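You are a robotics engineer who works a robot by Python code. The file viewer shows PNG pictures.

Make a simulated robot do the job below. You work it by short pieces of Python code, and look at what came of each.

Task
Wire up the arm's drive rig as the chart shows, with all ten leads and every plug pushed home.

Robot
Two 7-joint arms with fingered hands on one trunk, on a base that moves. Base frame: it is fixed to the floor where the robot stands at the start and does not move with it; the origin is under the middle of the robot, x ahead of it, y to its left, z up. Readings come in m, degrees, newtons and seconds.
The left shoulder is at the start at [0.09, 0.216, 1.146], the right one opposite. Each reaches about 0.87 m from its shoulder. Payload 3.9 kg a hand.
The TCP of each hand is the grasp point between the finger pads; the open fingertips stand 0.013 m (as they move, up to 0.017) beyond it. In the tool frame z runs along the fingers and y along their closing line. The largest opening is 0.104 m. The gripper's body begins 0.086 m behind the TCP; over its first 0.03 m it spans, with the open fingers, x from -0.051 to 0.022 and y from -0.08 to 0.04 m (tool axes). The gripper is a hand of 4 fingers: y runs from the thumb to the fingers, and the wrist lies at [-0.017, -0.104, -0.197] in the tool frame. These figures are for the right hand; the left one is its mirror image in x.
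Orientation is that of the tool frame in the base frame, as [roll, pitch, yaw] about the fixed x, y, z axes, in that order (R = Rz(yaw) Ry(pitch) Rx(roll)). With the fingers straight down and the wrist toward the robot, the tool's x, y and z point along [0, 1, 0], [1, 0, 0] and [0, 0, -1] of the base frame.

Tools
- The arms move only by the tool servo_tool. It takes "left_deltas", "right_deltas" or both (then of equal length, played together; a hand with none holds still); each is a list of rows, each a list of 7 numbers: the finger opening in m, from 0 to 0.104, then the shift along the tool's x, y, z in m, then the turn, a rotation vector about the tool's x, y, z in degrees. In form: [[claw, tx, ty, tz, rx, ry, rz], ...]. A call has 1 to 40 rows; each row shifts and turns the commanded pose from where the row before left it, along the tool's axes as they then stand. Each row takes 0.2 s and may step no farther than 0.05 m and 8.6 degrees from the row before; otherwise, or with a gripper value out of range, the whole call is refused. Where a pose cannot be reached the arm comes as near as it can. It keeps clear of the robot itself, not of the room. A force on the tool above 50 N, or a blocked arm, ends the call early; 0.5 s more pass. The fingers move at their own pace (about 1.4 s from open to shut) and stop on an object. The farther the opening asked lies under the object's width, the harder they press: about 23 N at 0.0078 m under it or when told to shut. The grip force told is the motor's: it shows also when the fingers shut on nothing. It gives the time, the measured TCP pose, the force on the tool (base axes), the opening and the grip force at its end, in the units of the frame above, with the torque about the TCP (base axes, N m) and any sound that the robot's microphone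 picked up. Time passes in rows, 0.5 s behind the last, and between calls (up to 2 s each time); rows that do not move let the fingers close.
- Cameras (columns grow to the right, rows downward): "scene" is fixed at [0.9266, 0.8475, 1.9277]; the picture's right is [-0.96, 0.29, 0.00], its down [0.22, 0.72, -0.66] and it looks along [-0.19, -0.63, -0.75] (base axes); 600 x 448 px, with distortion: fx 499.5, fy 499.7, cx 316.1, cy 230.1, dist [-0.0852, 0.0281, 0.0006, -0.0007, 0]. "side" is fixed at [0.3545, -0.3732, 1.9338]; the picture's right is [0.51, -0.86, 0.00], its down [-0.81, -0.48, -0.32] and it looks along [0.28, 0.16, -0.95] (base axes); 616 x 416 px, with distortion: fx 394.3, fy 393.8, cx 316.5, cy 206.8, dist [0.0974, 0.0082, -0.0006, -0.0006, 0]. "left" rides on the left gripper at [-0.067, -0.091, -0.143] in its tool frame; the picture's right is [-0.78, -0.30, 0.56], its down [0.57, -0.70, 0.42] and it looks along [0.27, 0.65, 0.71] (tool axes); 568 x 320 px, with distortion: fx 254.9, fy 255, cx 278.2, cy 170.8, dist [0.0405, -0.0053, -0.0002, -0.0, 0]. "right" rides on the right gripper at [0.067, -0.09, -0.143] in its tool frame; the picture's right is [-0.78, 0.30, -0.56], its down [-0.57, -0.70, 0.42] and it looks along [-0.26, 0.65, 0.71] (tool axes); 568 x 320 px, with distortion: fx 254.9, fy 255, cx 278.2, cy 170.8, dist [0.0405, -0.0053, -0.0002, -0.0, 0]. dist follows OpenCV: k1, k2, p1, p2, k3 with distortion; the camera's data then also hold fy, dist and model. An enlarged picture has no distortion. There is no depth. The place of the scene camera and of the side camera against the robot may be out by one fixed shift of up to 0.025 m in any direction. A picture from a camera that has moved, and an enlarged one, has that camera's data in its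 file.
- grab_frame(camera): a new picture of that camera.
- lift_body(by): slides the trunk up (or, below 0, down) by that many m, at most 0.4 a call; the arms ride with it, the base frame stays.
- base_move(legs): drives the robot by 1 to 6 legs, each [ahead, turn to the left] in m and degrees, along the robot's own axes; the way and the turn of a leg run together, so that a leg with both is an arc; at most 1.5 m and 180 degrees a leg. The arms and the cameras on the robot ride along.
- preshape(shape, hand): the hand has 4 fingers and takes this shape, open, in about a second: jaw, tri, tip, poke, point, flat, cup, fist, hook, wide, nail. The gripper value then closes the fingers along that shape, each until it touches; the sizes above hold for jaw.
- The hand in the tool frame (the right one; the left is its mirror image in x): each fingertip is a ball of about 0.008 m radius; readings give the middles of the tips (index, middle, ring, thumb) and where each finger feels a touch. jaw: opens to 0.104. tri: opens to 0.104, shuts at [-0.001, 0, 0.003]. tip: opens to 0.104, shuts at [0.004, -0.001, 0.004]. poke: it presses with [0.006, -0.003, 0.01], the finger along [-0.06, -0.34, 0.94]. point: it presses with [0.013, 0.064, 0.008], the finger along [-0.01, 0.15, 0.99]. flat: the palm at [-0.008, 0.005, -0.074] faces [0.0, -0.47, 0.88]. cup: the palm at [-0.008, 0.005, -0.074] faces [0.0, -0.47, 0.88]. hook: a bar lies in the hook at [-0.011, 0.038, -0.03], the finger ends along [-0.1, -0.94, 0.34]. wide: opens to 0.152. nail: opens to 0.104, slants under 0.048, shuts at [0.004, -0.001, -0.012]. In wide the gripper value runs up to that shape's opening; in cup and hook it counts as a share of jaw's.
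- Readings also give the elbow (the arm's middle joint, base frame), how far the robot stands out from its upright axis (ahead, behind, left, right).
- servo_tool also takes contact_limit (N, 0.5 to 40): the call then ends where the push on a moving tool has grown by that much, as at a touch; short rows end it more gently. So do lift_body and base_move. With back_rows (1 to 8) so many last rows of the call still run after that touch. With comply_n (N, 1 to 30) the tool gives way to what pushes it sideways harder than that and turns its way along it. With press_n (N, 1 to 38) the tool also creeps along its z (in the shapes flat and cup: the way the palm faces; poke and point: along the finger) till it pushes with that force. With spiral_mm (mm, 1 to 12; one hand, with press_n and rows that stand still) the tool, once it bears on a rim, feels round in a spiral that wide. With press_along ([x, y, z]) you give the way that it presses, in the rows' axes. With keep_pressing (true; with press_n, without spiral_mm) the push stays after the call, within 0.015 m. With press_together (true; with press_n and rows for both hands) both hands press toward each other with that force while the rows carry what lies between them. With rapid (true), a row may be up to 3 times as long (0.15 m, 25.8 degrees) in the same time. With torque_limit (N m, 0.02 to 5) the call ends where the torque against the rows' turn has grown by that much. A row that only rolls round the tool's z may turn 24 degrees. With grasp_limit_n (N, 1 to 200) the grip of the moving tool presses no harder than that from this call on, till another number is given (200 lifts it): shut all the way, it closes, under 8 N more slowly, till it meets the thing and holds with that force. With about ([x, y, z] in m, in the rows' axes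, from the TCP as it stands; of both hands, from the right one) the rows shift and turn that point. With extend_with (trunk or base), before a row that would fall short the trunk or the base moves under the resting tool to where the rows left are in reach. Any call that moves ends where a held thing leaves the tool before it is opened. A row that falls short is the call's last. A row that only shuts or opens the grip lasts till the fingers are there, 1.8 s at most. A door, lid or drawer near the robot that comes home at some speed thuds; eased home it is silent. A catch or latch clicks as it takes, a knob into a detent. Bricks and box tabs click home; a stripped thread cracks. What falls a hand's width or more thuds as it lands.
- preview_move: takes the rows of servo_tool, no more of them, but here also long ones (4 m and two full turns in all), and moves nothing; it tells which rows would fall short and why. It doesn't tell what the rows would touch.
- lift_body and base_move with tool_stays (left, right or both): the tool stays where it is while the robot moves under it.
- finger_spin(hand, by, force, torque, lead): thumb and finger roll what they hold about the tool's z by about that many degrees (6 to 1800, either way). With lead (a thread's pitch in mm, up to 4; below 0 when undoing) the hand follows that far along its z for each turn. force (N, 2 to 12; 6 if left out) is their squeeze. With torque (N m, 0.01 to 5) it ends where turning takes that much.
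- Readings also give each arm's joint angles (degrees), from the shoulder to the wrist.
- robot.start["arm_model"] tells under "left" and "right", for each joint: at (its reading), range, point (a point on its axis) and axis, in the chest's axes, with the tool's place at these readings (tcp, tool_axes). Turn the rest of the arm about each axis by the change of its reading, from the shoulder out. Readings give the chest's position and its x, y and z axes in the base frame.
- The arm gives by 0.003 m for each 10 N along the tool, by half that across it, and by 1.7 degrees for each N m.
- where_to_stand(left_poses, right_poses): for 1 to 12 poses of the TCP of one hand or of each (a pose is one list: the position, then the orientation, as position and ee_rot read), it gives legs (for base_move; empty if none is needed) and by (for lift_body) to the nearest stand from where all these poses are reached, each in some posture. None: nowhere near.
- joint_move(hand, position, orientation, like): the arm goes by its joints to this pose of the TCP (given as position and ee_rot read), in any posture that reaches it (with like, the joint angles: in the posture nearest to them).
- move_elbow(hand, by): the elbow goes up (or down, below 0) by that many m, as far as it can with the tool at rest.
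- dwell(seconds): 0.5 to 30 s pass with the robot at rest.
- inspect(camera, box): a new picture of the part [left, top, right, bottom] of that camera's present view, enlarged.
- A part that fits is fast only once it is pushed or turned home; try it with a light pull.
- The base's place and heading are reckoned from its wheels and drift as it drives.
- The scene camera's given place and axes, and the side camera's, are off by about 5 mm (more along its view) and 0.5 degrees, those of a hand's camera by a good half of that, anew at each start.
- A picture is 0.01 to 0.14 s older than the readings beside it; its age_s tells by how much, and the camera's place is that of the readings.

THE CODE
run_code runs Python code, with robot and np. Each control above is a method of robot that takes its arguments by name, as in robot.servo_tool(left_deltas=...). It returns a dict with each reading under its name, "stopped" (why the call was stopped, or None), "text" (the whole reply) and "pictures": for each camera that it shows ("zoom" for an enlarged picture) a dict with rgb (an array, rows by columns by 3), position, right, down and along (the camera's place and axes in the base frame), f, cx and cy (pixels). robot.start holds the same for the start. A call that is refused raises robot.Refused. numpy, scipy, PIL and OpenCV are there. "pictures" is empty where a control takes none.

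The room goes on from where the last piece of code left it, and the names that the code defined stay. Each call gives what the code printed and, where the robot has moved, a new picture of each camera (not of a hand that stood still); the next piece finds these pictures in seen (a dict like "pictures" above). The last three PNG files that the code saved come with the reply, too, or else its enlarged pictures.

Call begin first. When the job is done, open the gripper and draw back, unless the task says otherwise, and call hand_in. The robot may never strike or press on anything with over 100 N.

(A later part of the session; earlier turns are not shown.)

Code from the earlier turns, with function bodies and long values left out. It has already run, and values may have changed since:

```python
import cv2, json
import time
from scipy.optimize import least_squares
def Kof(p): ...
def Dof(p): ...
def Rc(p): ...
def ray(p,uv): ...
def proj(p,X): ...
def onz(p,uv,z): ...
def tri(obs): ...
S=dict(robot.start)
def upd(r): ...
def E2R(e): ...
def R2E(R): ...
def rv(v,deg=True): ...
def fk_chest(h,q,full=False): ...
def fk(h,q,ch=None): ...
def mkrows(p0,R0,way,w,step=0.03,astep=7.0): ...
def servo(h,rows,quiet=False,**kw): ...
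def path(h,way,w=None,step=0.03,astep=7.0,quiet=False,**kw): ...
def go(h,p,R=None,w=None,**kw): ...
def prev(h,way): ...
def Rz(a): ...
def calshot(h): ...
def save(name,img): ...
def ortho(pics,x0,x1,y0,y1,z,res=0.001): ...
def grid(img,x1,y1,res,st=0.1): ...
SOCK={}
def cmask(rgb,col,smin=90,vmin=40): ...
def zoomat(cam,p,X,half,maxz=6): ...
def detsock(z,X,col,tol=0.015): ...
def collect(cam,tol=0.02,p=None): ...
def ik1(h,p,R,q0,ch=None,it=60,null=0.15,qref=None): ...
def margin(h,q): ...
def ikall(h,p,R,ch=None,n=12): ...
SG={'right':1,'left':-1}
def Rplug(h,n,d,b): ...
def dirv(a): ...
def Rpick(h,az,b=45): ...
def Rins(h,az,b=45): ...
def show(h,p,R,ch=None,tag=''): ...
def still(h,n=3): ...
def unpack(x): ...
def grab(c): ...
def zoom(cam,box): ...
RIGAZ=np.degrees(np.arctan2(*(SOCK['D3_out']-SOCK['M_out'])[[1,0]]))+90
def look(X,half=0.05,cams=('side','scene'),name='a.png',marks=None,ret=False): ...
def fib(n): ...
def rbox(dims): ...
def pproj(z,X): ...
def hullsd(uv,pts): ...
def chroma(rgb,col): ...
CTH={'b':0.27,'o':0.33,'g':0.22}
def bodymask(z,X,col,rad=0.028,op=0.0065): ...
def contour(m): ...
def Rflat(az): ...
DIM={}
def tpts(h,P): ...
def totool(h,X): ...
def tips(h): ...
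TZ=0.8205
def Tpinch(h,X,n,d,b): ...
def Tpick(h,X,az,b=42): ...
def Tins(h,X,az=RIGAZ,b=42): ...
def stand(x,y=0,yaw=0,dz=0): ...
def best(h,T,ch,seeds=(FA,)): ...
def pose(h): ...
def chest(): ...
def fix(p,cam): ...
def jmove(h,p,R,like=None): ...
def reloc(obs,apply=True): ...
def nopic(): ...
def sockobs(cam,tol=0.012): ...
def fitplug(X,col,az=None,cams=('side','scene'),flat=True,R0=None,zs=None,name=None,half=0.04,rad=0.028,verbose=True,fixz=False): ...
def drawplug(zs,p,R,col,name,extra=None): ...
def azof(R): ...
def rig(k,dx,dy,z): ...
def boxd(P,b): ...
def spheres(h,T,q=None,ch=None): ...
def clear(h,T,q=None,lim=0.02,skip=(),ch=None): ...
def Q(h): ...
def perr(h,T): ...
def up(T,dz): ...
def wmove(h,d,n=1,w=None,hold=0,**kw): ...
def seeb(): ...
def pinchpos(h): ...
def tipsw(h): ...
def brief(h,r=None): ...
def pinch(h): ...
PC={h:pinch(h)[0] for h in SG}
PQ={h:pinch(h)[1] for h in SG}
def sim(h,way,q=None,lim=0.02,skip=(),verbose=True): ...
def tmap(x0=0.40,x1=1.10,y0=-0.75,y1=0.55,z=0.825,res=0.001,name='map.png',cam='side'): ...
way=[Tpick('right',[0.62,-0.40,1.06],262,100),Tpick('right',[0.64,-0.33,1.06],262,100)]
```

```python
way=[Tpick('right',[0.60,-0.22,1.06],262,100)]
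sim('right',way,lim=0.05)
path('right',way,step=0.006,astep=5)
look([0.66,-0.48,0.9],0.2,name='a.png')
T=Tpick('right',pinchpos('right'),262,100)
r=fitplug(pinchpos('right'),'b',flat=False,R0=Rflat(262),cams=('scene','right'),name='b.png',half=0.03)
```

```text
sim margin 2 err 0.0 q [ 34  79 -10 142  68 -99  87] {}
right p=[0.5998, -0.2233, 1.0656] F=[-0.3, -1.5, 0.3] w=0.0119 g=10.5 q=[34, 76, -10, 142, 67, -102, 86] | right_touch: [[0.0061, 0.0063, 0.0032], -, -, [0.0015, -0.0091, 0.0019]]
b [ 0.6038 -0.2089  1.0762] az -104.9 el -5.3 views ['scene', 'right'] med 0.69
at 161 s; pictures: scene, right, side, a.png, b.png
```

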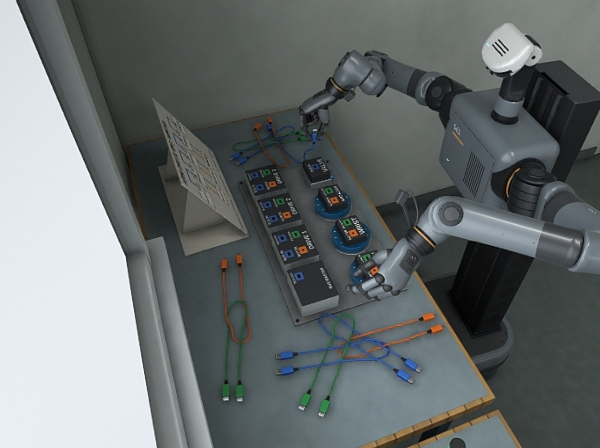

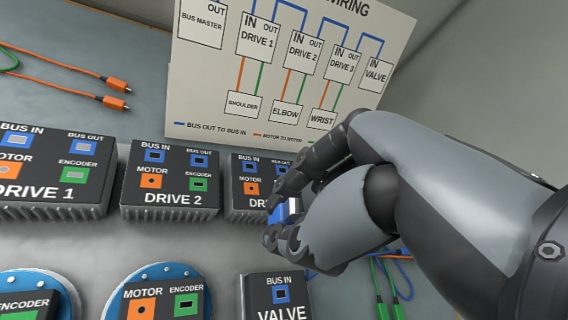

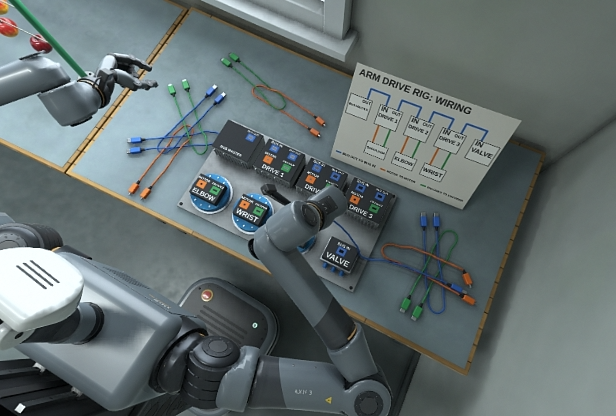

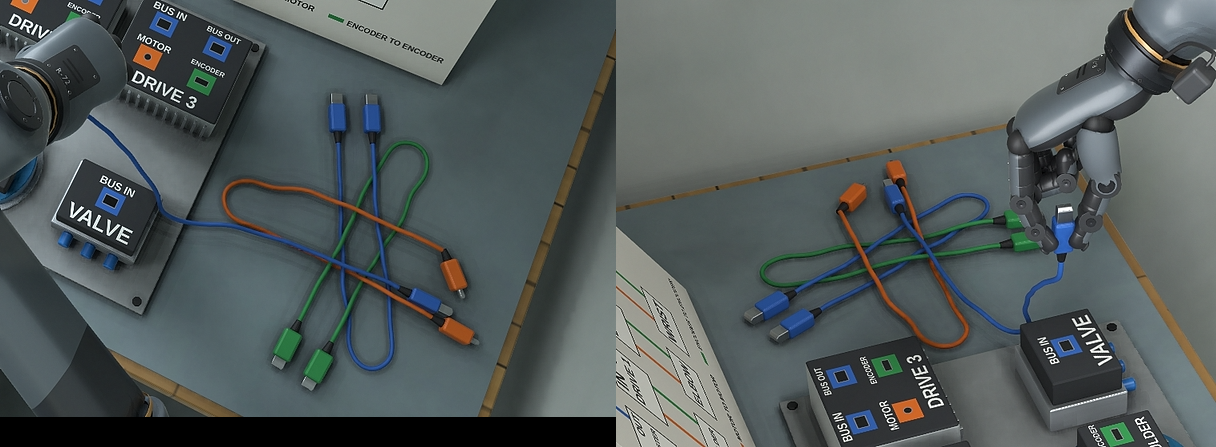

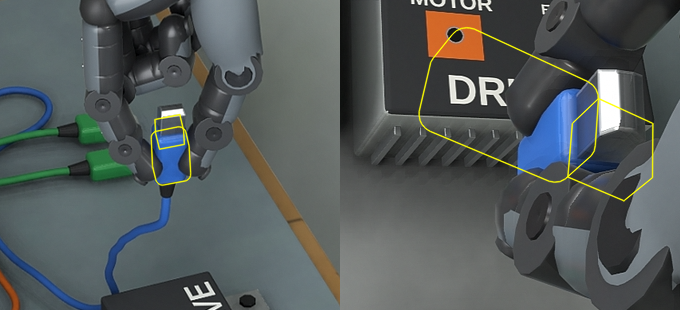

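```python
def plug_in_pinch(h,b):
    """plug axes in the pinch frame for nose angle b"""
    s=SG[h];b=np.radians(b);n=np.array([-s*np.sin(b),0,np.cos(b)]);d=np.array([s*np.cos(b),0,np.sin(b)]);return np.array([n,np.cross(-d,n),-d]).T
def held_pose(h,x,T=None):
    """x: b, back, high, side, roll, yaw"""
    p,R=T or pose(h);Rp=R@PQ[h]@plug_in_pinch(h,x[0])@rv([x[4],0,x[5]])
    return p+R@PC[h]+Rp@np.array([x[1],x[3],-x[2]]),Rp
def occl(h,z,T=None,grow=0.002):
    """rough mask of the hand's parts lying in front of the pinch centre"""
    p,R=T or pose(h);m=np.zeros(z['rgb'].shape[:2],np.uint8);s=np.array([SG[h],1,1]);c=p+R@PC[h];dc=np.linalg.norm(c-z['position'])
    chains=[[((0.008,0.0135,0.004),0.008),((0.009,0.023,-0.012),0.0105),((0.011,0.033,-0.035),0.011),((0.011,0.03,-0.082),0.012)],
            [((-0.001,-0.016,0.002),0.0085),((0,-0.025,-0.018),0.011),((0.002,-0.034,-0.05),0.014),((0.004,-0.035,-0.08),0.021),((-0.015,-0.03,-0.12),0.036),((-0.017,-0.104,-0.197),0.05)],
            [((-0.011,-0.004,-0.046),0.008),((-0.011,0.004,-0.032),0.0105),((-0.011,0.03,-0.032),0.011),((-0.011,0.03,-0.08),0.012)],
            [((-0.03,-0.007,-0.054),0.008),((-0.031,0.004,-0.038),0.0105),((-0.034,0.03,-0.036),0.011),((-0.035,0.03,-0.085),0.012),((-0.015,-0.01,-0.11),0.036)]]
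    for chn in chains:
        for (a,ra),(b,rb) in zip(chn[:-1],chn[1:]):
            for t in np.linspace(0,1,8):
                X=p+R@((np.array(a)*(1-t)+np.array(b)*t)*s);d=(X-z['position'])@z['along'];dd=np.linalg.norm(X-z['position'])
                if d<0.05 or dd>dc+0.012:continue
                u=pproj(z,X[None])[0];cv2.circle(m,(int(u[0]),int(u[1])),int((ra*(1-t)+rb*t+grow)*z['f']/d),1,-1)
    return m
def polymask(z,P,shape):
    m=np.zeros(shape,np.uint8);cv2.fillConvexPoly(m,cv2.convexHull((pproj(z,P)*16).astype(np.int32)),1,cv2.LINE_8,4);return m
def fitheld(h,col,b0=None,cams=None,name='a.png',zs=None,verbose=True,x0=None):
    cams=cams or (h,'scene','side');c=pinchpos(h);zs=zs or look(c,0.035,cams=cams,name=None);P=rbox(DIM[col]);vs=[]
    for z in zs:
        if z is None:continue
        bm=bodymask(z,c,col,0.018,0.0055)
        if bm is None:continue
        oc=occl(h,z);ct=contour(bm[0]);vis=oc[np.clip(ct[:,1].round().astype(int),0,oc.shape[0]-1),np.clip(ct[:,0].round().astype(int),0,oc.shape[1]-1)]==0
        vs.append((z,ct,bm[2],vis,bm[0],oc))
    sc=np.array([1000,1,1,1,1000,1000.]);pri=np.array([0,0.004,0.002,0,0,0]);T=pose(h)
    def res(y):
        x=y*sc;p,R=held_pose(h,x,T);W=P@R.T+p;out=[]
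        for z,ct,ppm,vis,_,_ in vs:
            d=hullsd(pproj(z,W),ct)/ppm*1000
            out.append(np.where(d>0,d,-np.where(vis,0.4,0.1)*np.log1p(np.abs(d)/0.4))*(1.5 if z['cam']==h else 1))
        return np.r_[np.concatenate(out),(x[1]-pri[1])/0.006,(x[2]-pri[2])/0.002,x[3]/0.001,x[4]/5,x[5]/5]
    starts=[np.r_[b,pri[1:]] for b in (range(0,360,30) if b0 is None else (b0-15,b0,b0+15))] if x0 is None else [x0]
    sols=[least_squares(res,s/sc,loss='soft_l1',f_scale=0.3,x_scale=0.001,max_nfev=40) for s in starts]
    sols.sort(key=lambda s:s.cost);x=sols[0].x*sc;p,R=held_pose(h,x,T)
    if verbose:print('held b=%.1f back=%.1f high=%.1f side=%.1f roll=%.1f yaw=%.1f'%(x[0],x[1]*1e3,x[2]*1e3,x[3]*1e3,x[4],x[5]),[v[0]['cam'] for v in vs],[(round(s.x[0]*1000),round(s.cost,1)) for s in sols[:4]])
    if name:drawplug([z for z in zs if z is not None],p,R,col,name)
    return x
x=fitheld('right','b',150)
```

```text
held b=168.6 back=4.0 high=-8.8 side=4.6 roll=3.0 yaw=-9.0 ['right', 'scene'] [(169, np.float64(41.1)), (169, np.float64(41.1)), (211, np.float64(42.3))]
at 161 s; pictures: a.png
```

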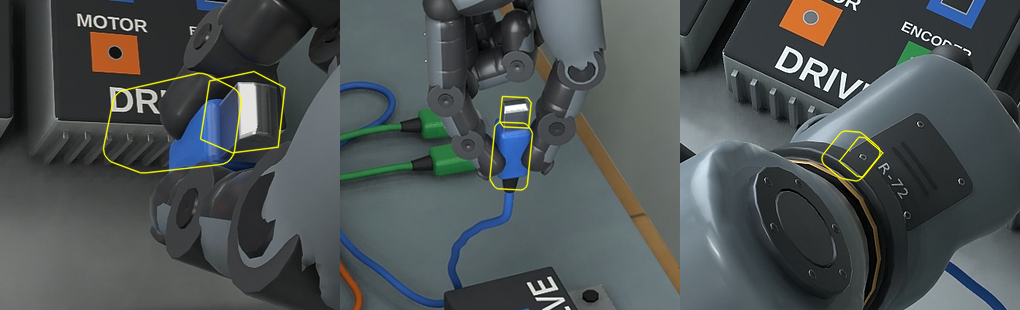

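```python
way=[Tpick('right',[0.58,-0.36,1.02],290,105),Tpick('right',[0.52,-0.46,0.96],330,115),Tpick('right',[0.50,-0.46,0.89],335,118)]
sim('right',way+[Tpick('right',[0.56,-0.47,0.835],335,112),Tpick('right',[0.56,-0.47,0.832],335,42)],lim=0.04)
prev('right',way)
path('right',way,step=0.012,astep=5)
look([0.56,-0.48,0.86],0.12,name='a.png')
```

```text
sim margin 3 err 0.0 q [-36  36  29 128  79 -42 -84] {'table': ('rPIP', 24)}
preview: every row is in reach
right fingertips at the last pose, as now bent (base frame): [[0.506, -0.45, 0.889], [0.537, -0.483, 0.935], [0.551, -0.497, 0.933], [0.498, -0.471, 0.889]]
right p=[0.5076, -0.4629, 0.8872] F=[0.1, -0.3, -0.5] w=0.01 g=10.2 q=[-7, 70, 20, 95, 112, -101, -35] | right_touch: [[0.0065, 0.0061, 0.0038], -, -, [-0.0003, -0.0085, 0.0016]]
at 168 s; pictures: scene, right, side, a.png
```

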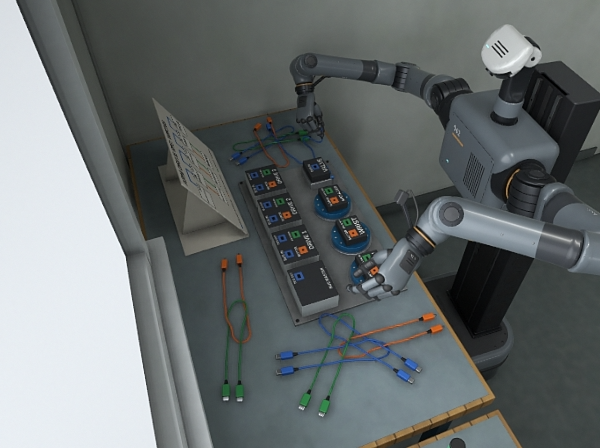

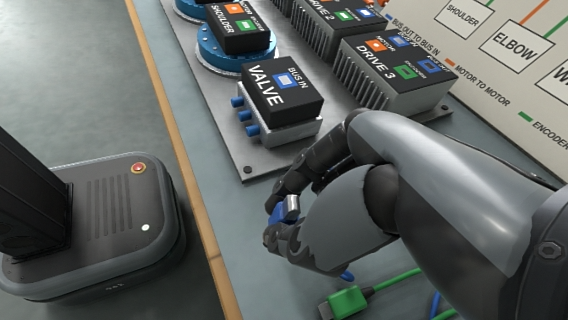

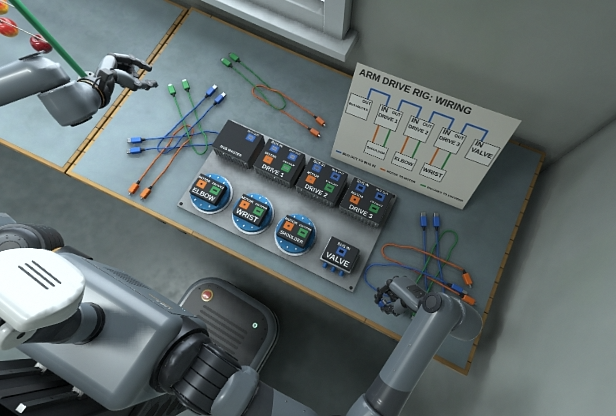

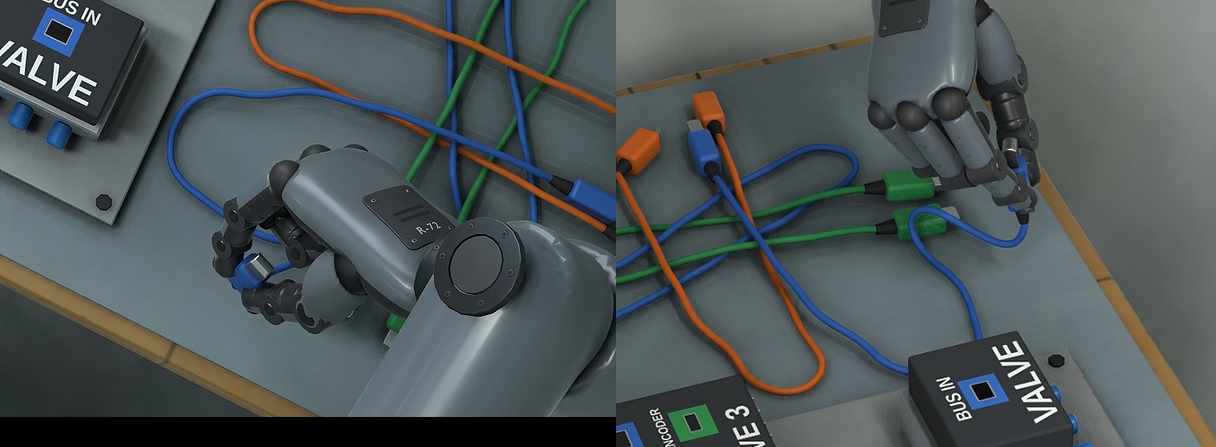

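```python
way=[Tpick('right',[0.42,-0.49,0.90],330,100),Tpick('right',[0.425,-0.48,0.836],335,95)]
sim('right',way+[Tpick('right',[0.50,-0.485,0.833],335,95),Tpick('right',[0.50,-0.485,0.831],335,42)],lim=0.04)
path('right',way,step=0.012,astep=5)
path('right',[Tpick('right',[0.495,-0.485,0.835],335,95)],step=0.005,contact_limit=6)
look([0.52,-0.48,0.84],0.08,name='a.png',cams=('side','scene','right'))
```

```text
sim margin 12 err 0.0 q [-38  22  40 132  84 -56 -94] {'table': ('iPIP', 28)}
right p=[0.4289, -0.4821, 0.8422] F=[-1.1, 0.8, 0.7] w=0.0099 g=9.9 q=[-35, 51, 43, 118, 99, -90, -53] | right_touch: [[0.0067, 0.0065, 0.0027], -, -, [0.0023, -0.0085, 0.0019]]
right p=[0.4968, -0.4859, 0.8377] F=[-4.6, 0.8, -1.1] w=0.0089 g=23.7 q=[-22, 58, 32, 109, 96, -87, -50] | right_touch: [[0.0069, 0.0062, 0.003], -, -, [-0.0005, -0.0082, 0.0022]]
at 174 s; pictures: scene, right, side, a.png
```

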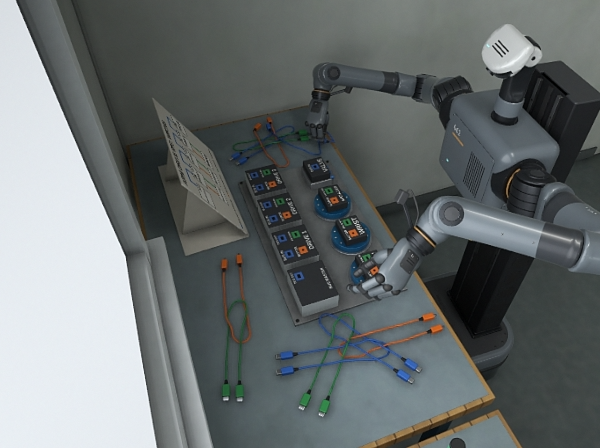

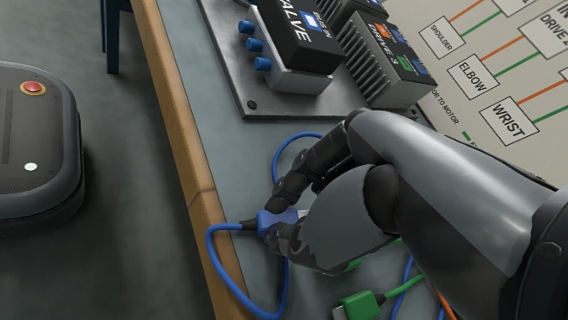

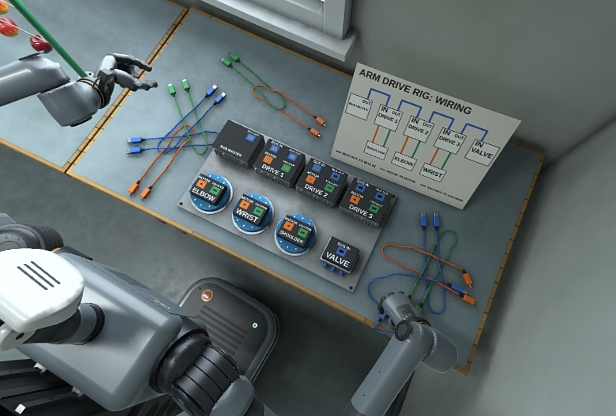

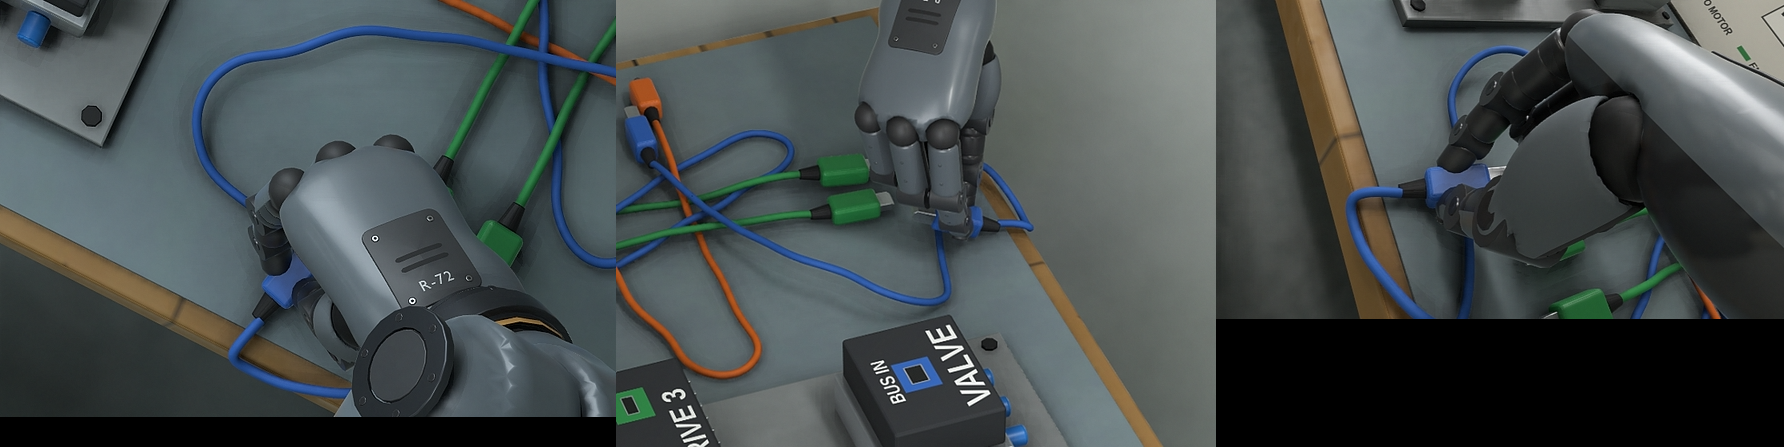

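```python
path('right',[Tpick('right',[0.50,-0.485,0.845],335,95),Tpick('right',[0.55,-0.465,0.845],335,92)],step=0.008)
r=wmove('right',[0,0,-0.018],n=9,contact_limit=3);print(pinchpos('right'))
servo('right',[[0.026,0,0,0,0,0,0]]*2)
wmove('right',[0,0,0.06],n=4)
T=Tpick('right',[0.55,-0.465,0.88],335,42);sim('right',[T]);go('right',*T)
a=fitplug([0.552,-0.467,0.828],'b',335,cams=('side','scene','right'),name='a.png')
look([0.58,-0.50,0.84],0.12,name='b.png')
```

```text
right p=[0.5575, -0.467, 0.8472] F=[0.2, -0.6, 0.7] w=0.0091 g=10.6 q=[-13, 60, 24, 106, 94, -83, -47] | right_touch: [[0.0068, 0.0075, 0.0029], -, -, [0.0017, -0.0086, 0.0036]]
right p=[0.5586, -0.4669, 0.8345] F=[-0.1, -0.1, 1.7] w=0.0091 g=14.8 q=[-12, 60, 23, 106, 93, -82, -48] | right_touch: [[0.0065, 0.007, 0.0032], -, -, [-0.0002, -0.008, 0.0025]] | stopped in row 9 (right hand): the force on the tool changed by as much as was asked; 
[ 0.5543 -0.465   0.8311]
right p=[0.5586, -0.4669, 0.834] F=[0.1, -0.1, -1.0] w=0.0245 g=0.0 q=[-13, 60, 23, 106, 93, -82, -48]
sim margin 10 err 0.0 q [-33  31  36 134  76 -53 -79] {}
right p=[0.5515, -0.4664, 0.8859] F=[1.0, 1.1, 0.2] w=0.0245 g=0.0 q=[-33, 31, 36, 134, 76, -53, -79]
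b [ 0.5577 -0.4666  0.8317] az -10.2 el 0.0 views ['scene', 'right'] med 0.74
at 184 s; pictures: scene, right, side, a.png, b.png
```

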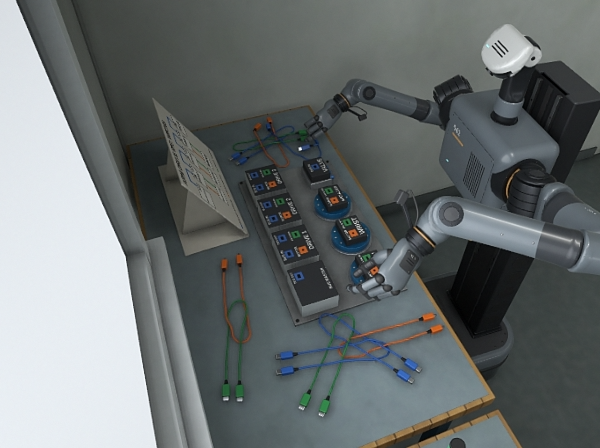

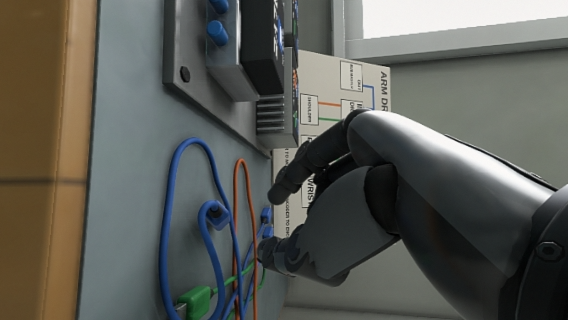

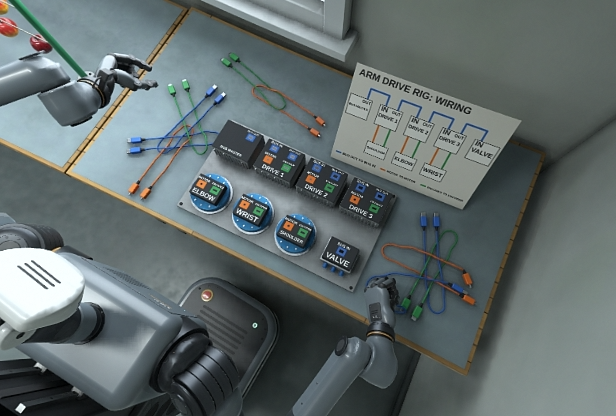

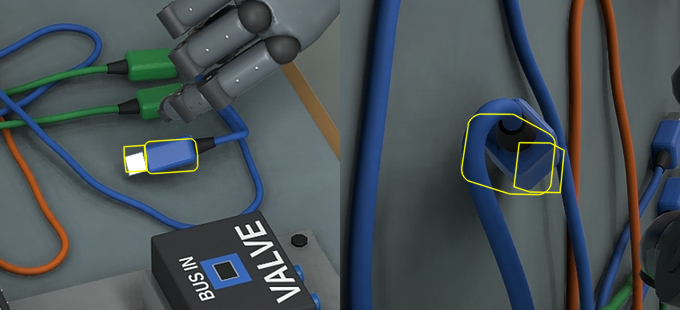

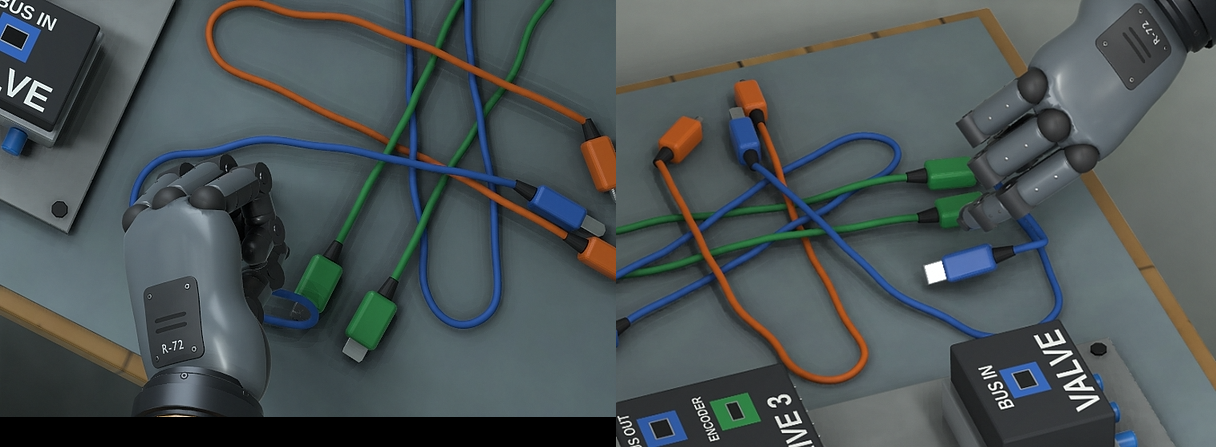

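```python
go('right',*Tpick('right',[0.52,-0.455,0.90],340,60))
zs=look([0.558,-0.467,0.831],0.025,cams=('scene','right'),name='a.png')
look([0.558,-0.467,0.831],0.025,cams=('side',),name='b.png');
```

```text
right p=[0.5234, -0.4568, 0.9041] F=[0.7, -0.2, -0.2] w=0.0245 g=0.1 q=[-32, 43, 44, 132, 88, -70, -66]
at 185 s; pictures: scene, right, side, a.png, b.png
```

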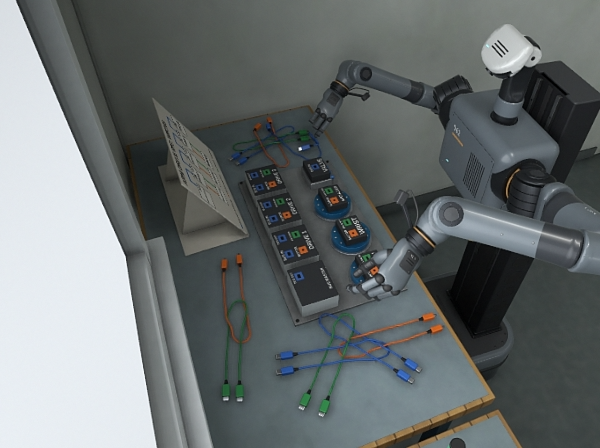

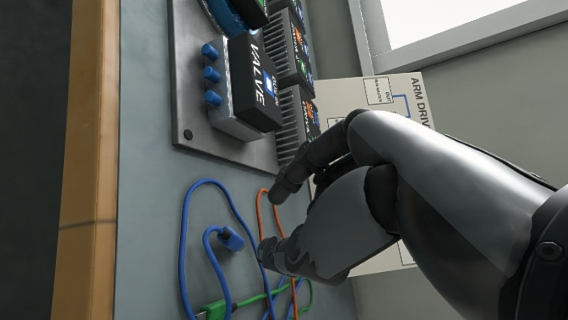

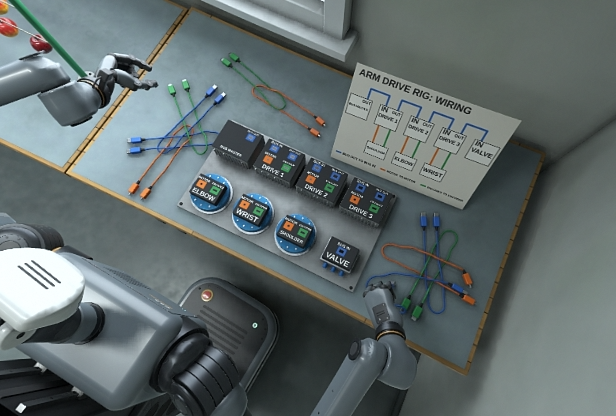

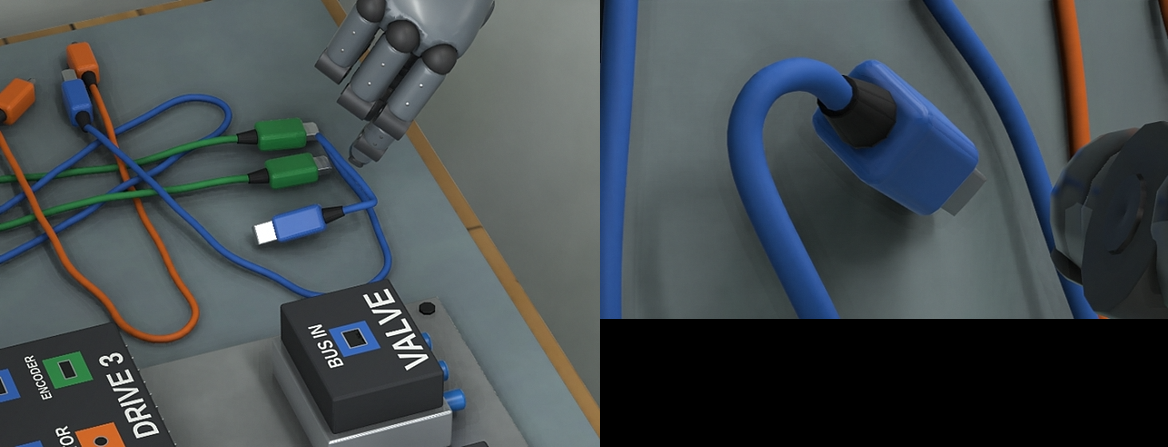

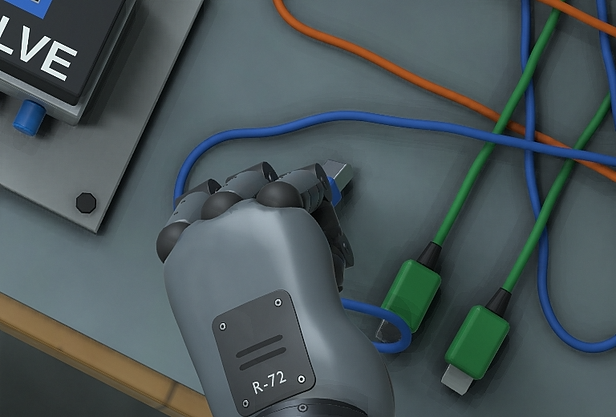

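```python
from scipy.ndimage import map_coordinates
MD={'b':np.array([0.030,0.0165,0.0135,0.0025,0.012,0.012,0.009,0.012,0.0045,0.0027]),
    'g':np.array([0.029,0.018,0.011,0.0025,0.009,0.013,0.005,0.012,0.0045,0.0027]),
    'o':np.array([0.029,0.015,0.015,0.0025,0.009,0.005,0.005,0.012,0.0045,0.0027])}
ANG=np.linspace(0,2*np.pi,24,endpoint=False)
def parts(col,D=None):
    D=MD[col] if D is None else D;L=D[0];nl,nw,nt,cl,r1,r2=D[4:]
    ring=lambda x,r:np.c_[np.full(24,x),r*np.cos(ANG),r*np.sin(ANG)]
    if col=='o':N=np.vstack([ring(L/2,nw/2),ring(L/2+nl-0.0012,nw/2),ring(L/2+nl,nw/2-0.001)])
    else:N=np.array([[L/2+x,b*(nw/2-c_),c*(nt/2-c_)] for x,c_ in((0,0),(nl-0.001,0),(nl,0.0005)) for b in(-1,1) for c in(-1,1)])
    return {'body':rbox(D[:4]),'nose':N,'cone':np.vstack([ring(-L/2,r1),ring(-L/2-cl,r2)])}
def prep(z,col,X,hands=()):
    g=lambda a:cv2.GaussianBlur(a.astype(np.float32),(0,0),0.9)
    rgb=g(z['rgb']);ch=chroma(rgb,col);ok=cv2.dilate(cmask(z['rgb'],col,35,10),np.ones((5,5),np.uint8))
    f=np.clip((ch-(CTH[col]-0.17))/0.30,0,1)*g(ok)
    oc=np.zeros(ch.shape,np.uint8)
    for h in hands:oc|=occl(h,z,grow=0.001)
    return dict(z=z,f=f,lum=np.log(rgb.max(2)+12),oc=oc,ppm=z['f']/((np.array(X)-z['position'])@z['along']))
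def samples(v,PT,p,R,L):
    z=v['z'];cx=(R.T@(z['position']-p))[0];order=['nose','body','cone'] if cx>L/2 else(['cone','body','nose'] if cx<-L/2 else['body','nose','cone'])
    out=[];front=[];H,W=v['f'].shape
    for nm in order:
        uv=pproj(z,PT[nm]@R.T+p);idx=cv2.convexHull(uv.astype(np.float32),returnPoints=False)[:,0];j=np.roll(idx,-1)
        e=uv[j]-uv[idx];l=np.linalg.norm(e,axis=1)+1e-9;cs=np.r_[0,np.cumsum(l)];s=np.arange(0.5,cs[-1]/(v['ppm']*0.0012))*v['ppm']*0.0012
        k=np.clip(np.searchsorted(cs,s)-1,0,len(l)-1);t=((s-cs[k])/l[k])[:,None];q=uv[idx[k]]*(1-t)+uv[j[k]]*t
        n=np.c_[e[k,1],-e[k,0]]/l[k,None];n*=np.sign(((q-uv.mean(0))*n).sum(1))[:,None]
        ok=(q[:,0]>3)&(q[:,0]<W-4)&(q[:,1]>3)&(q[:,1]<H-4)
        for fu in front:ok&=hullsd(fu,q)>0.0004*v['ppm']
        ok&=v['oc'][np.clip(q[:,1].astype(int),0,H-1),np.clip(q[:,0].astype(int),0,W-1)]==0
        front.append(uv)
        if ok.any():out.append((nm,idx[k][ok],j[k][ok],t[ok],q[ok],n[ok]))
    return out
def respond(v,nm,q,n,offs):
    d=max(1.3,0.0003*v['ppm']);P=q[:,None,:]+n[:,None,:]*offs[None,:,None]
    sm=lambda im,s:map_coordinates(im,[(P+n[:,None,:]*s)[...,1],(P+n[:,None,:]*s)[...,0]],order=1,mode='nearest')
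    if nm=='body':return sm(v['f'],-d)-sm(v['f'],d)
    a,b=sm(v['lum'],-d),sm(v['lum'],d);fi=sm(v['f'],-1.5*d)
    if nm=='cone':return np.tanh((b-a)*1.6)*(1-fi)*np.clip((5.0-a)/0.6,0,1)
    return 0.7*np.maximum(np.tanh(np.abs(b-a)*2.0),sm(v['f'],d)-sm(v['f'],-d))*(1-fi)
def match(v,PT,p,R,L,rng_):
    M=[]
    for nm,i,j,t,q,n in samples(v,PT,p,R,L):
        m=max(2.5,rng_*v['ppm']);offs=np.arange(-m,m+0.01,0.5 if m<10 else 1.0);r=respond(v,nm,q,n,offs);rw=r*(1-0.35*(offs/m)**2);k=rw.argmax(1);ar=np.arange(len(k))
        pk=r[ar,k];wv=np.clip(r-0.7*pk[:,None],0,None)*(np.abs(offs[None]-offs[k][:,None])<=3);o=(wv*offs).sum(1)/(wv.sum(1)+1e-9)
        r0=respond(v,nm,q,n,np.array([-0.5,0,0.5])).max(1)
        M.append((nm,i,j,t,q+n*o[:,None],n,np.clip((pk-0.1)/0.3,0,1),r0))
    return M
def edgeres(v,M,PT,p,R):
    out=[]
    for nm,i,j,t,q,n,w,_ in M:
        X=PT[nm][i]*(1-t)+PT[nm][j]*t;out.append(((pproj(v['z'],X@R.T+p)-q)*n).sum(1)/v['ppm']*1000)
    return np.concatenate(out) if out else np.zeros(0)
def rapid(vs,col,mk,x0,sc,prior=None,rngs=(0.005,0.004,0.003,0.002,0.0015,0.001,0.0007)):
    PT=parts(col);L=MD[col][0];x=np.array(x0,float)
    for rg in rngs:
        p,R=mk(x);Ms=[match(v,PT,p,R,L,rg) for v in vs];w0=np.concatenate([m[6]*min(1.5,(v['ppm']/2500)**0.5) for v,M in zip(vs,Ms) for m in M]+[np.zeros(0)])
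        def f(x):
            p,R=mk(x);return np.concatenate([edgeres(v,M,PT,p,R) for v,M in zip(vs,Ms)]+[prior(x) if prior else np.zeros(0)])
        r=f(x);J=np.array([(f(x+np.eye(len(x))[k]*sc[k]*0.1)-r)/0.1 for k in range(len(x))]).T;dx=np.zeros(len(x));n=len(w0)
        for it in range(6):
            rr=r+J@dx;w=np.r_[w0/(1+(rr[:n]/(rg*300))**2),np.ones(len(r)-n)]
            dx=-np.linalg.solve(J.T@(J*w[:,None])+0.05*np.eye(len(x)),J.T@(w*r))
        x=x+dx*sc
    p,R=mk(x);Ms=[match(v,PT,p,R,L,0.0005) for v in vs]
    sco=[float(sum((np.clip(m[7],0,0.6)-0.1).sum() for m in M)) for M in Ms]
    return x,sum(sco)-(0.5*(prior(x)**2).sum() if prior else 0),np.round(sco,1)
def drawfit(vs,p,R,col,name):
    ims=[]
    for v in vs:
        z=v['z'];u=proj(z,p);k=min(3,max(1,5200/v['ppm']));Mx=np.array([[k,0,190-k*u[0]],[0,k,170-k*u[1]]]);im=cv2.warpAffine(z['rgb'],Mx,(380,340),flags=cv2.INTER_CUBIC)
        g=np.clip(110/max(30,np.median(im[im>0])),1,1.7);im=np.clip(im*g,0,255).astype(np.uint8)
        for nm,i,j,t,q,n in samples(v,parts(col),p,R,MD[col][0]):
            for a_ in q*k+Mx[:,2]:cv2.circle(im,(int(a_[0]*16),int(a_[1]*16)),14,{'body':(255,255,0),'nose':(255,0,0),'cone':(0,255,255)}[nm],-1,cv2.LINE_AA,4)
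        ims.append(im)
    save(name,np.hstack(ims))
def describe(p,R):
    roll=np.degrees(np.arctan2(R[2,1],R[2,2]));return 'p=%s az=%.1f el=%.1f roll=%.1f'%(np.round(p,4),azof(R),np.degrees(np.arcsin(R[2,0])),(roll+90)%180-90)
def fit6(X,col,az,cams=('side','scene'),name='a.png',rolls=(0,45,90,135),els=(0,),azs=(0,),vs=None,hands=(),seed=True,verbose=True):
    X=np.array(X,float)
    if vs is None:vs=[prep(z,col,X,hands) for z in look(X,0.035,cams=cams,name=None) if z is not None]
    if seed:
        bm=[(v['z'],bodymask(v['z'],X,col)) for v in vs];bm=[(z,b[1]) for z,b in bm if b is not None]
        if len(bm)>1 and max(tri(bm)[1])<0.004:X=tri(bm)[0]
        elif bm:X=onz(*bm[0],X[2])
    sols=[]
    for da in azs:
      for el in els:
        for ro in rolls:
            R0=Rflat(az+da)@rv([0,-el,0])@rv([ro,0,0]);mk=lambda x,R0=R0:(X+x[:3],R0@rv(x[3:]))
            x,s,sv=rapid(vs,col,mk,np.zeros(6),np.array([.001,.001,.001,5,4,4]));sols.append((s,sv,*mk(x)))
    sols.sort(key=lambda s:-s[0]);s,sv,p,R=sols[0]
    if verbose:print(col,describe(p,R),sv,'alts',[(round(t[0]),describe(t[2],t[3]).split('roll=')[1]) for t in sols[:5]])
    if name:drawfit(vs,p,R,col,name)
    fit6.vs=vs;return p,R
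t0=time.time()
a=fit6([0.558,-0.467,0.831],'b',-15,cams=('scene','right'),els=(-10,))
print(time.time()-t0)
g=fit6([0.547,-0.525,0.826],'g',179,name='b.png',rolls=(0,))
o=fit6([0.4436,0.2798,0.828],'o',179,name='c.png',rolls=(0,))
```

```text
b p=[ 0.5577 -0.4644  0.8353] az=-12.0 el=-16.3 roll=-48.0 [58.1 25.8] alts [(84, '-48.0'), (77, '-57.7'), (71, '19.9'), (66, '58.1')]
6.850841045379639
g p=[ 0.5476 -0.5251  0.8258] az=-178.7 el=0.9 roll=4.2 [41.3 48.1] alts [(89, '4.2')]
o p=[0.4435 0.2798 0.8281] az=-180.0 el=0.6 roll=-5.7 [49.2 46.3] alts [(95, '-5.7')]
at 185 s; pictures: a.png, b.png, c.png
```

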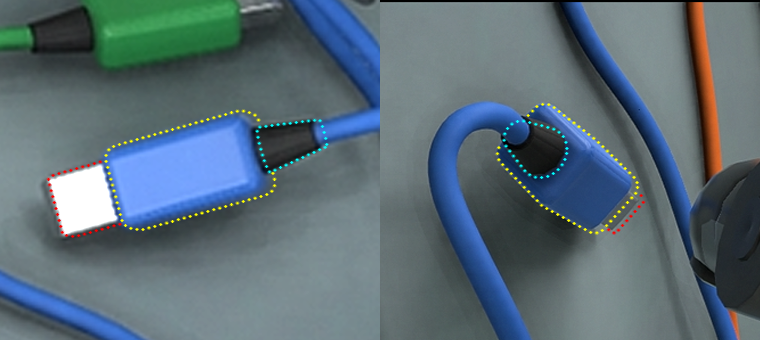

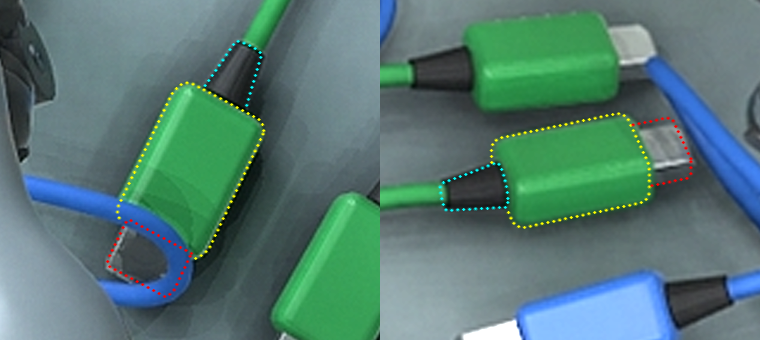

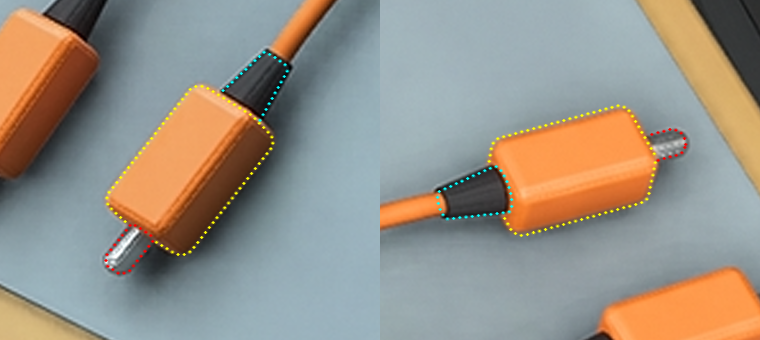

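```python
tests={'b':[([0.5684,0.4101,0.827],126.5),([0.5399,0.3896,0.827],126),([0.8275,0.3193,0.827],-5),([0.8188,0.2802,0.827],-7)],'g':[([0.7685,0.4275,0.826],52),([0.806,0.4004,0.826],50),([0.544,-0.56,0.826],177),([0.975,0.325,0.826],80)],'o':[([0.4389,0.3184,0.828],182),([0.4436,0.2798,0.828],179),([0.9162,-0.039,0.828],-103),([0.873,-0.0442,0.828],-96)]}
for col,ts in tests.items():
    data=[]
    for X,az in ts:
        p,R=fit6(X,col,az,name=None,rolls=(0,),verbose=False)
        vs=[prep(z,col,p,('left',) if z['cam']=='left' else ()) for z in look(p,0.03,cams=('side','scene','left'),name=None) if z is not None]
        data.append([np.r_[p,azof(R)/2000],vs])
    x=np.r_[MD[col],np.concatenate([d[0] for d in data])];x00=x.copy()
    def gp(x,i):y=x[10+4*i:14+4*i];return y[:3],Rflat(y[3]*2000)
    for rg in(0.002,0.0015,0.001,0.001,0.0007):
        PT=parts(col,x[:10]);Ms=[[match(v,PT,*gp(x,i),x[0],rg) for v in d[1]] for i,d in enumerate(data)]
        w=np.concatenate([m[6] for A in Ms for M in A for m in M])
        def f(x):
            PT=parts(col,x[:10]);return np.r_[np.concatenate([edgeres(v,M,PT,*gp(x,i)) for i,d in enumerate(data) for v,M in zip(d[1],Ms[i])])*w,(x-x00)[:10]*300]
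        x=least_squares(f,x,loss='cauchy',f_scale=0.2,x_scale=0.001,max_nfev=6).x
    print(col,(x[:10]*1000).round(1),'table z',x[12::4]-x[2]/2);MD[col]=x[:10].copy();DIM[col]=x[:4].copy()
    drawfit(data[2][1],*gp(x,2),col,col+'.png')
```

```text
b [30.5 17.6 13.6  3.9 11.1 14.9  3.7 11.3  4.7  3. ] table z [0.8217 0.8224 0.8209 0.8215]
g [30.2 18.4 12.8  3.5  9.2 11.5  3.2 11.4  4.8  3.1] table z [0.8207 0.8205 0.8204 0.8206]
o [30.7 15.3 16.   3.9  8.2  3.6  5.  11.3  4.5  3.1] table z [0.82   0.8199 0.8201 0.82  ]
at 185 s; pictures: b.png, g.png, o.png
```

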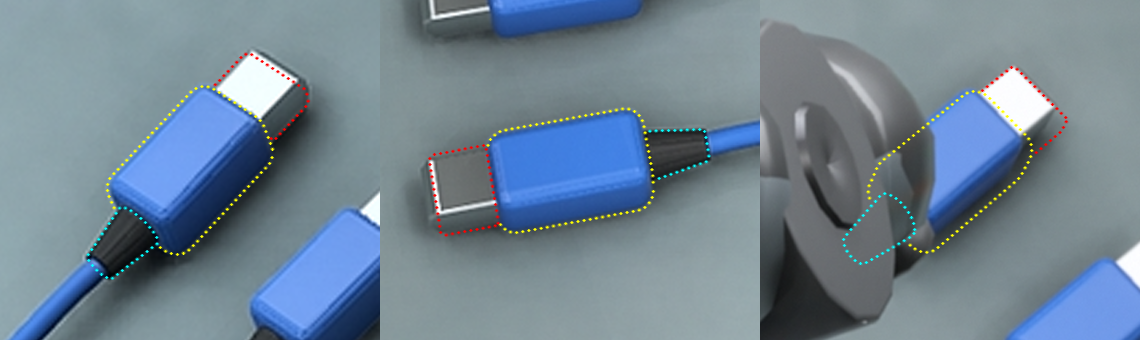

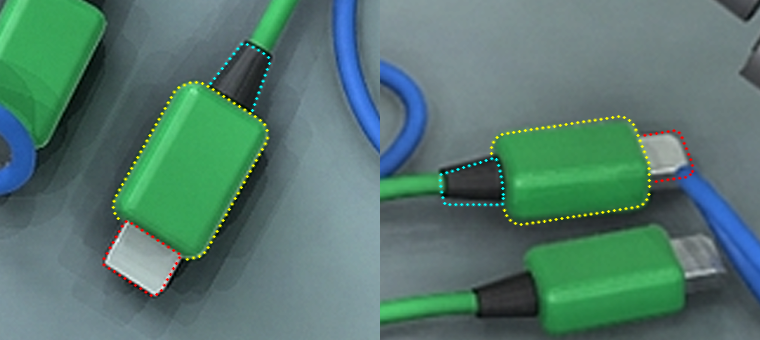

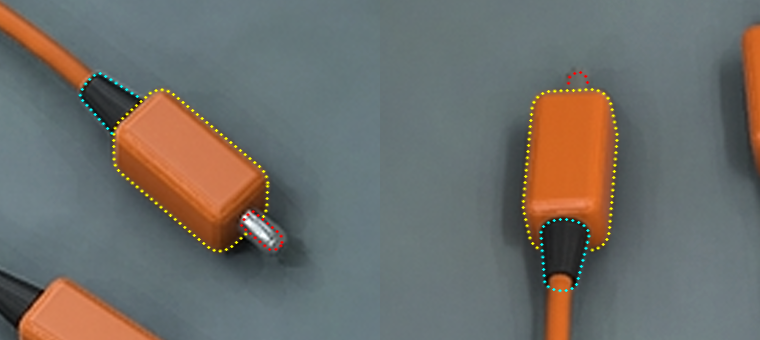

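```python
def sockview(k,cam,hw=0.015,res=0.0001):
    X=SOCK[k];z=zoomat(cam,grab(cam),X,0.02);im=ortho([z],X[0]-hw,X[0]+hw,X[1]-hw,X[1]+hw,X[2],res);n=im.shape[0]
    im=cv2.warpAffine(im,cv2.getRotationMatrix2D((n/2,n/2),-RIGAZ,1),(n,n))
    for t in range(0,n,50):cv2.line(im,(t,0),(t,6),(255,255,0));cv2.line(im,(0,t),(6,t),(255,255,0))
    cv2.drawMarker(im,(n//2,n//2),(255,0,0),0,9);return im[:300,:300]
save('a.png',np.vstack([np.hstack([sockview(k,c) for k in('D3_in','D3_mot','D3_enc','SH_enc')]) for c in('side','scene')]))
```

```text
at 185 s; pictures: a.png
```

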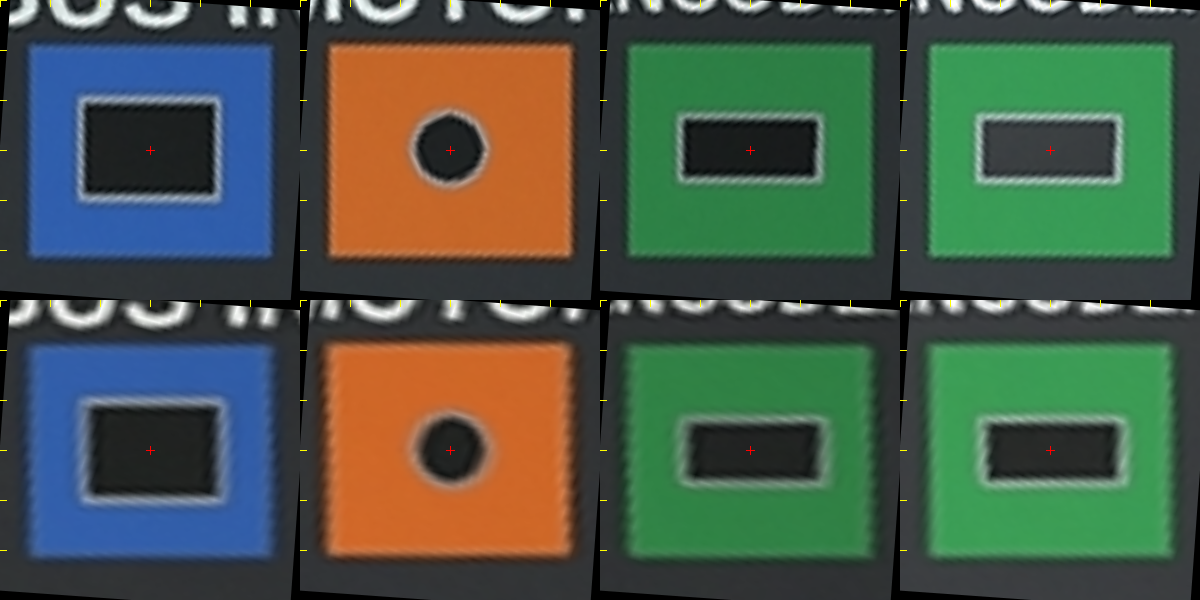

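```python
MD={'b':np.array([0.0304,0.0170,0.0140,0.0032,0.012,0.012,0.0085,0.0114,0.0046,0.003]),
    'g':np.array([0.0303,0.0184,0.0124,0.0032,0.009,0.012,0.0048,0.0114,0.0046,0.003]),
    'o':np.array([0.0305,0.0154,0.0154,0.0032,0.009,0.0055,0.0055,0.0114,0.0046,0.003])}
DIM={c:MD[c][:4]-[0.0004,0.0004,0.0004,0.0005] for c in MD}
def ang(R):
    roll=(np.degrees(np.arctan2(R[2,1],R[2,2]))+90)%180-90;return azof(R),float(np.degrees(np.arcsin(R[2,0]))),float(roll)
def Raer(az,el,ro): return Rflat(az)@rv([0,-el,0])@rv([ro,0,0])
def Tgrasp(h,P,b=42,back=0.004,roll=None,el=None,zmin=True):
    az,e_,r_=ang(P[1]);R=Raer(az,e_ if el is None else el,r_ if roll is None else roll)
    X=P[0]-P[1][:,0]*back
    if zmin:X[2]=max(X[2],TZ+0.0088+0.021*abs(R[2,1]))
    return Tpinch(h,X,R[:,0],-R[:,2],b)
def touches(h):
    t=S.get(h+'_touch');return t
def descend(h,T,w=0.026,lim=2.5):
    go(h,*up(T,0.03),w=w,step=0.015,quiet=True);still(h,1)
    go(h,*up(T,0.012),step=0.008,quiet=True,contact_limit=3.5)
    r=go(h,*T,step=0.002,contact_limit=lim,quiet=True)
    if r.get('stopped'):wmove(h,[0,0,0.0005])
    print('at',(perr(h,T)[0]*1000).round(1),'tips z',tipsw(h)[:,2])
def close(h):
    r=servo(h,[[0,0,0,0,0,0,0]]*2);return r
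def inhand(h,P):
    """plug pose -> pose in the tool frame"""
    p,R=pose(h);return R.T@(P[0]-p),R.T@P[1]
def fitheld(h,col,x0=None,bs=None,cams=None,name='a.png',verbose=True,vs=None):
    cams=cams or (h,'scene','side');c=pinchpos(h);T=pose(h)
    if vs is None:vs=[prep(z,col,c,(h,)) for z in look(c,0.035,cams=cams,name=None) if z is not None]
    vs=[v for v in vs if (v['f'][max(0,int(proj(v['z'],c)[1]-.02*v['ppm'])):int(proj(v['z'],c)[1]+.02*v['ppm']),max(0,int(proj(v['z'],c)[0]-.02*v['ppm'])):int(proj(v['z'],c)[0]+.02*v['ppm'])]>0.6).sum()/v['ppm']**2>3e-5]
    x0=np.array([42,0.004,0.001,0,0,0.]) if x0 is None else np.array(x0,float)
    prior=lambda x:np.array([(x[0]-x0[0])/60,(x[1]-x0[1])/0.004,x[2]/0.003,x[3]/0.001,x[4]/6,x[5]/6])
    sols=[]
    for b in bs or (x0[0]-14,x0[0],x0[0]+14):
        x,s,sv=rapid(vs,col,lambda x:held_pose(h,x,T),np.r_[b,x0[1:]],np.array([4,.001,.001,.001,4,4]),prior,rngs=(0.004,0.003,0.002,0.0015,0.001,0.0007,0.0007));sols.append((s,sv,x))
    sols.sort(key=lambda s:-s[0]);s,sv,x=sols[0];P=held_pose(h,x,T)
    if verbose:print('held b=%.1f back=%.1f high=%.1f side=%.1f roll=%.1f yaw=%.1f'%(x[0],x[1]*1e3,x[2]*1e3,x[3]*1e3,x[4],x[5]),[v['z']['cam'] for v in vs],sv,[(round(t[0]),round(t[2][0])) for t in sols[:5]])
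    if name:drawfit(vs,*P,col,name)
    HX[h]=x;return x
HX={}
T=Tgrasp('right',a,b=38,back=0.004,roll=-22)
sim('right',[up(T,0.03),T],lim=0.04)
descend('right',T)
close('right')
wmove('right',[0,0,0.03],n=4)
fitheld('right','b',[38,0.004,0.001,0,0,0])
```

```text
sim margin 13 err 0.0 q [-29  49  28 128  74 -66 -84] {'table': ('iPIP', 23), 'plate': ('iPIP', 32)}
at [-0.   0.8 -0.8] tips z [0.8292 0.8445]
right p=[0.556, -0.4636, 0.8424] F=[-0.2, -0.3, -0.2] w=0.0066 g=10.0 q=[-30, 50, 28, 128, 75, -65, -84] | right_touch: [[0.0058, -0.0028, 0.0038], -, -, [0.0008, -0.0123, 0.0118]]
held b=44.9 back=1.2 high=2.5 side=0.1 roll=0.1 yaw=5.9 ['right', 'scene'] [-2.5 14.8] [(11, 45), (10, 28), (6, 57)]
at 192 s; pictures: scene, right, side, a.png
```

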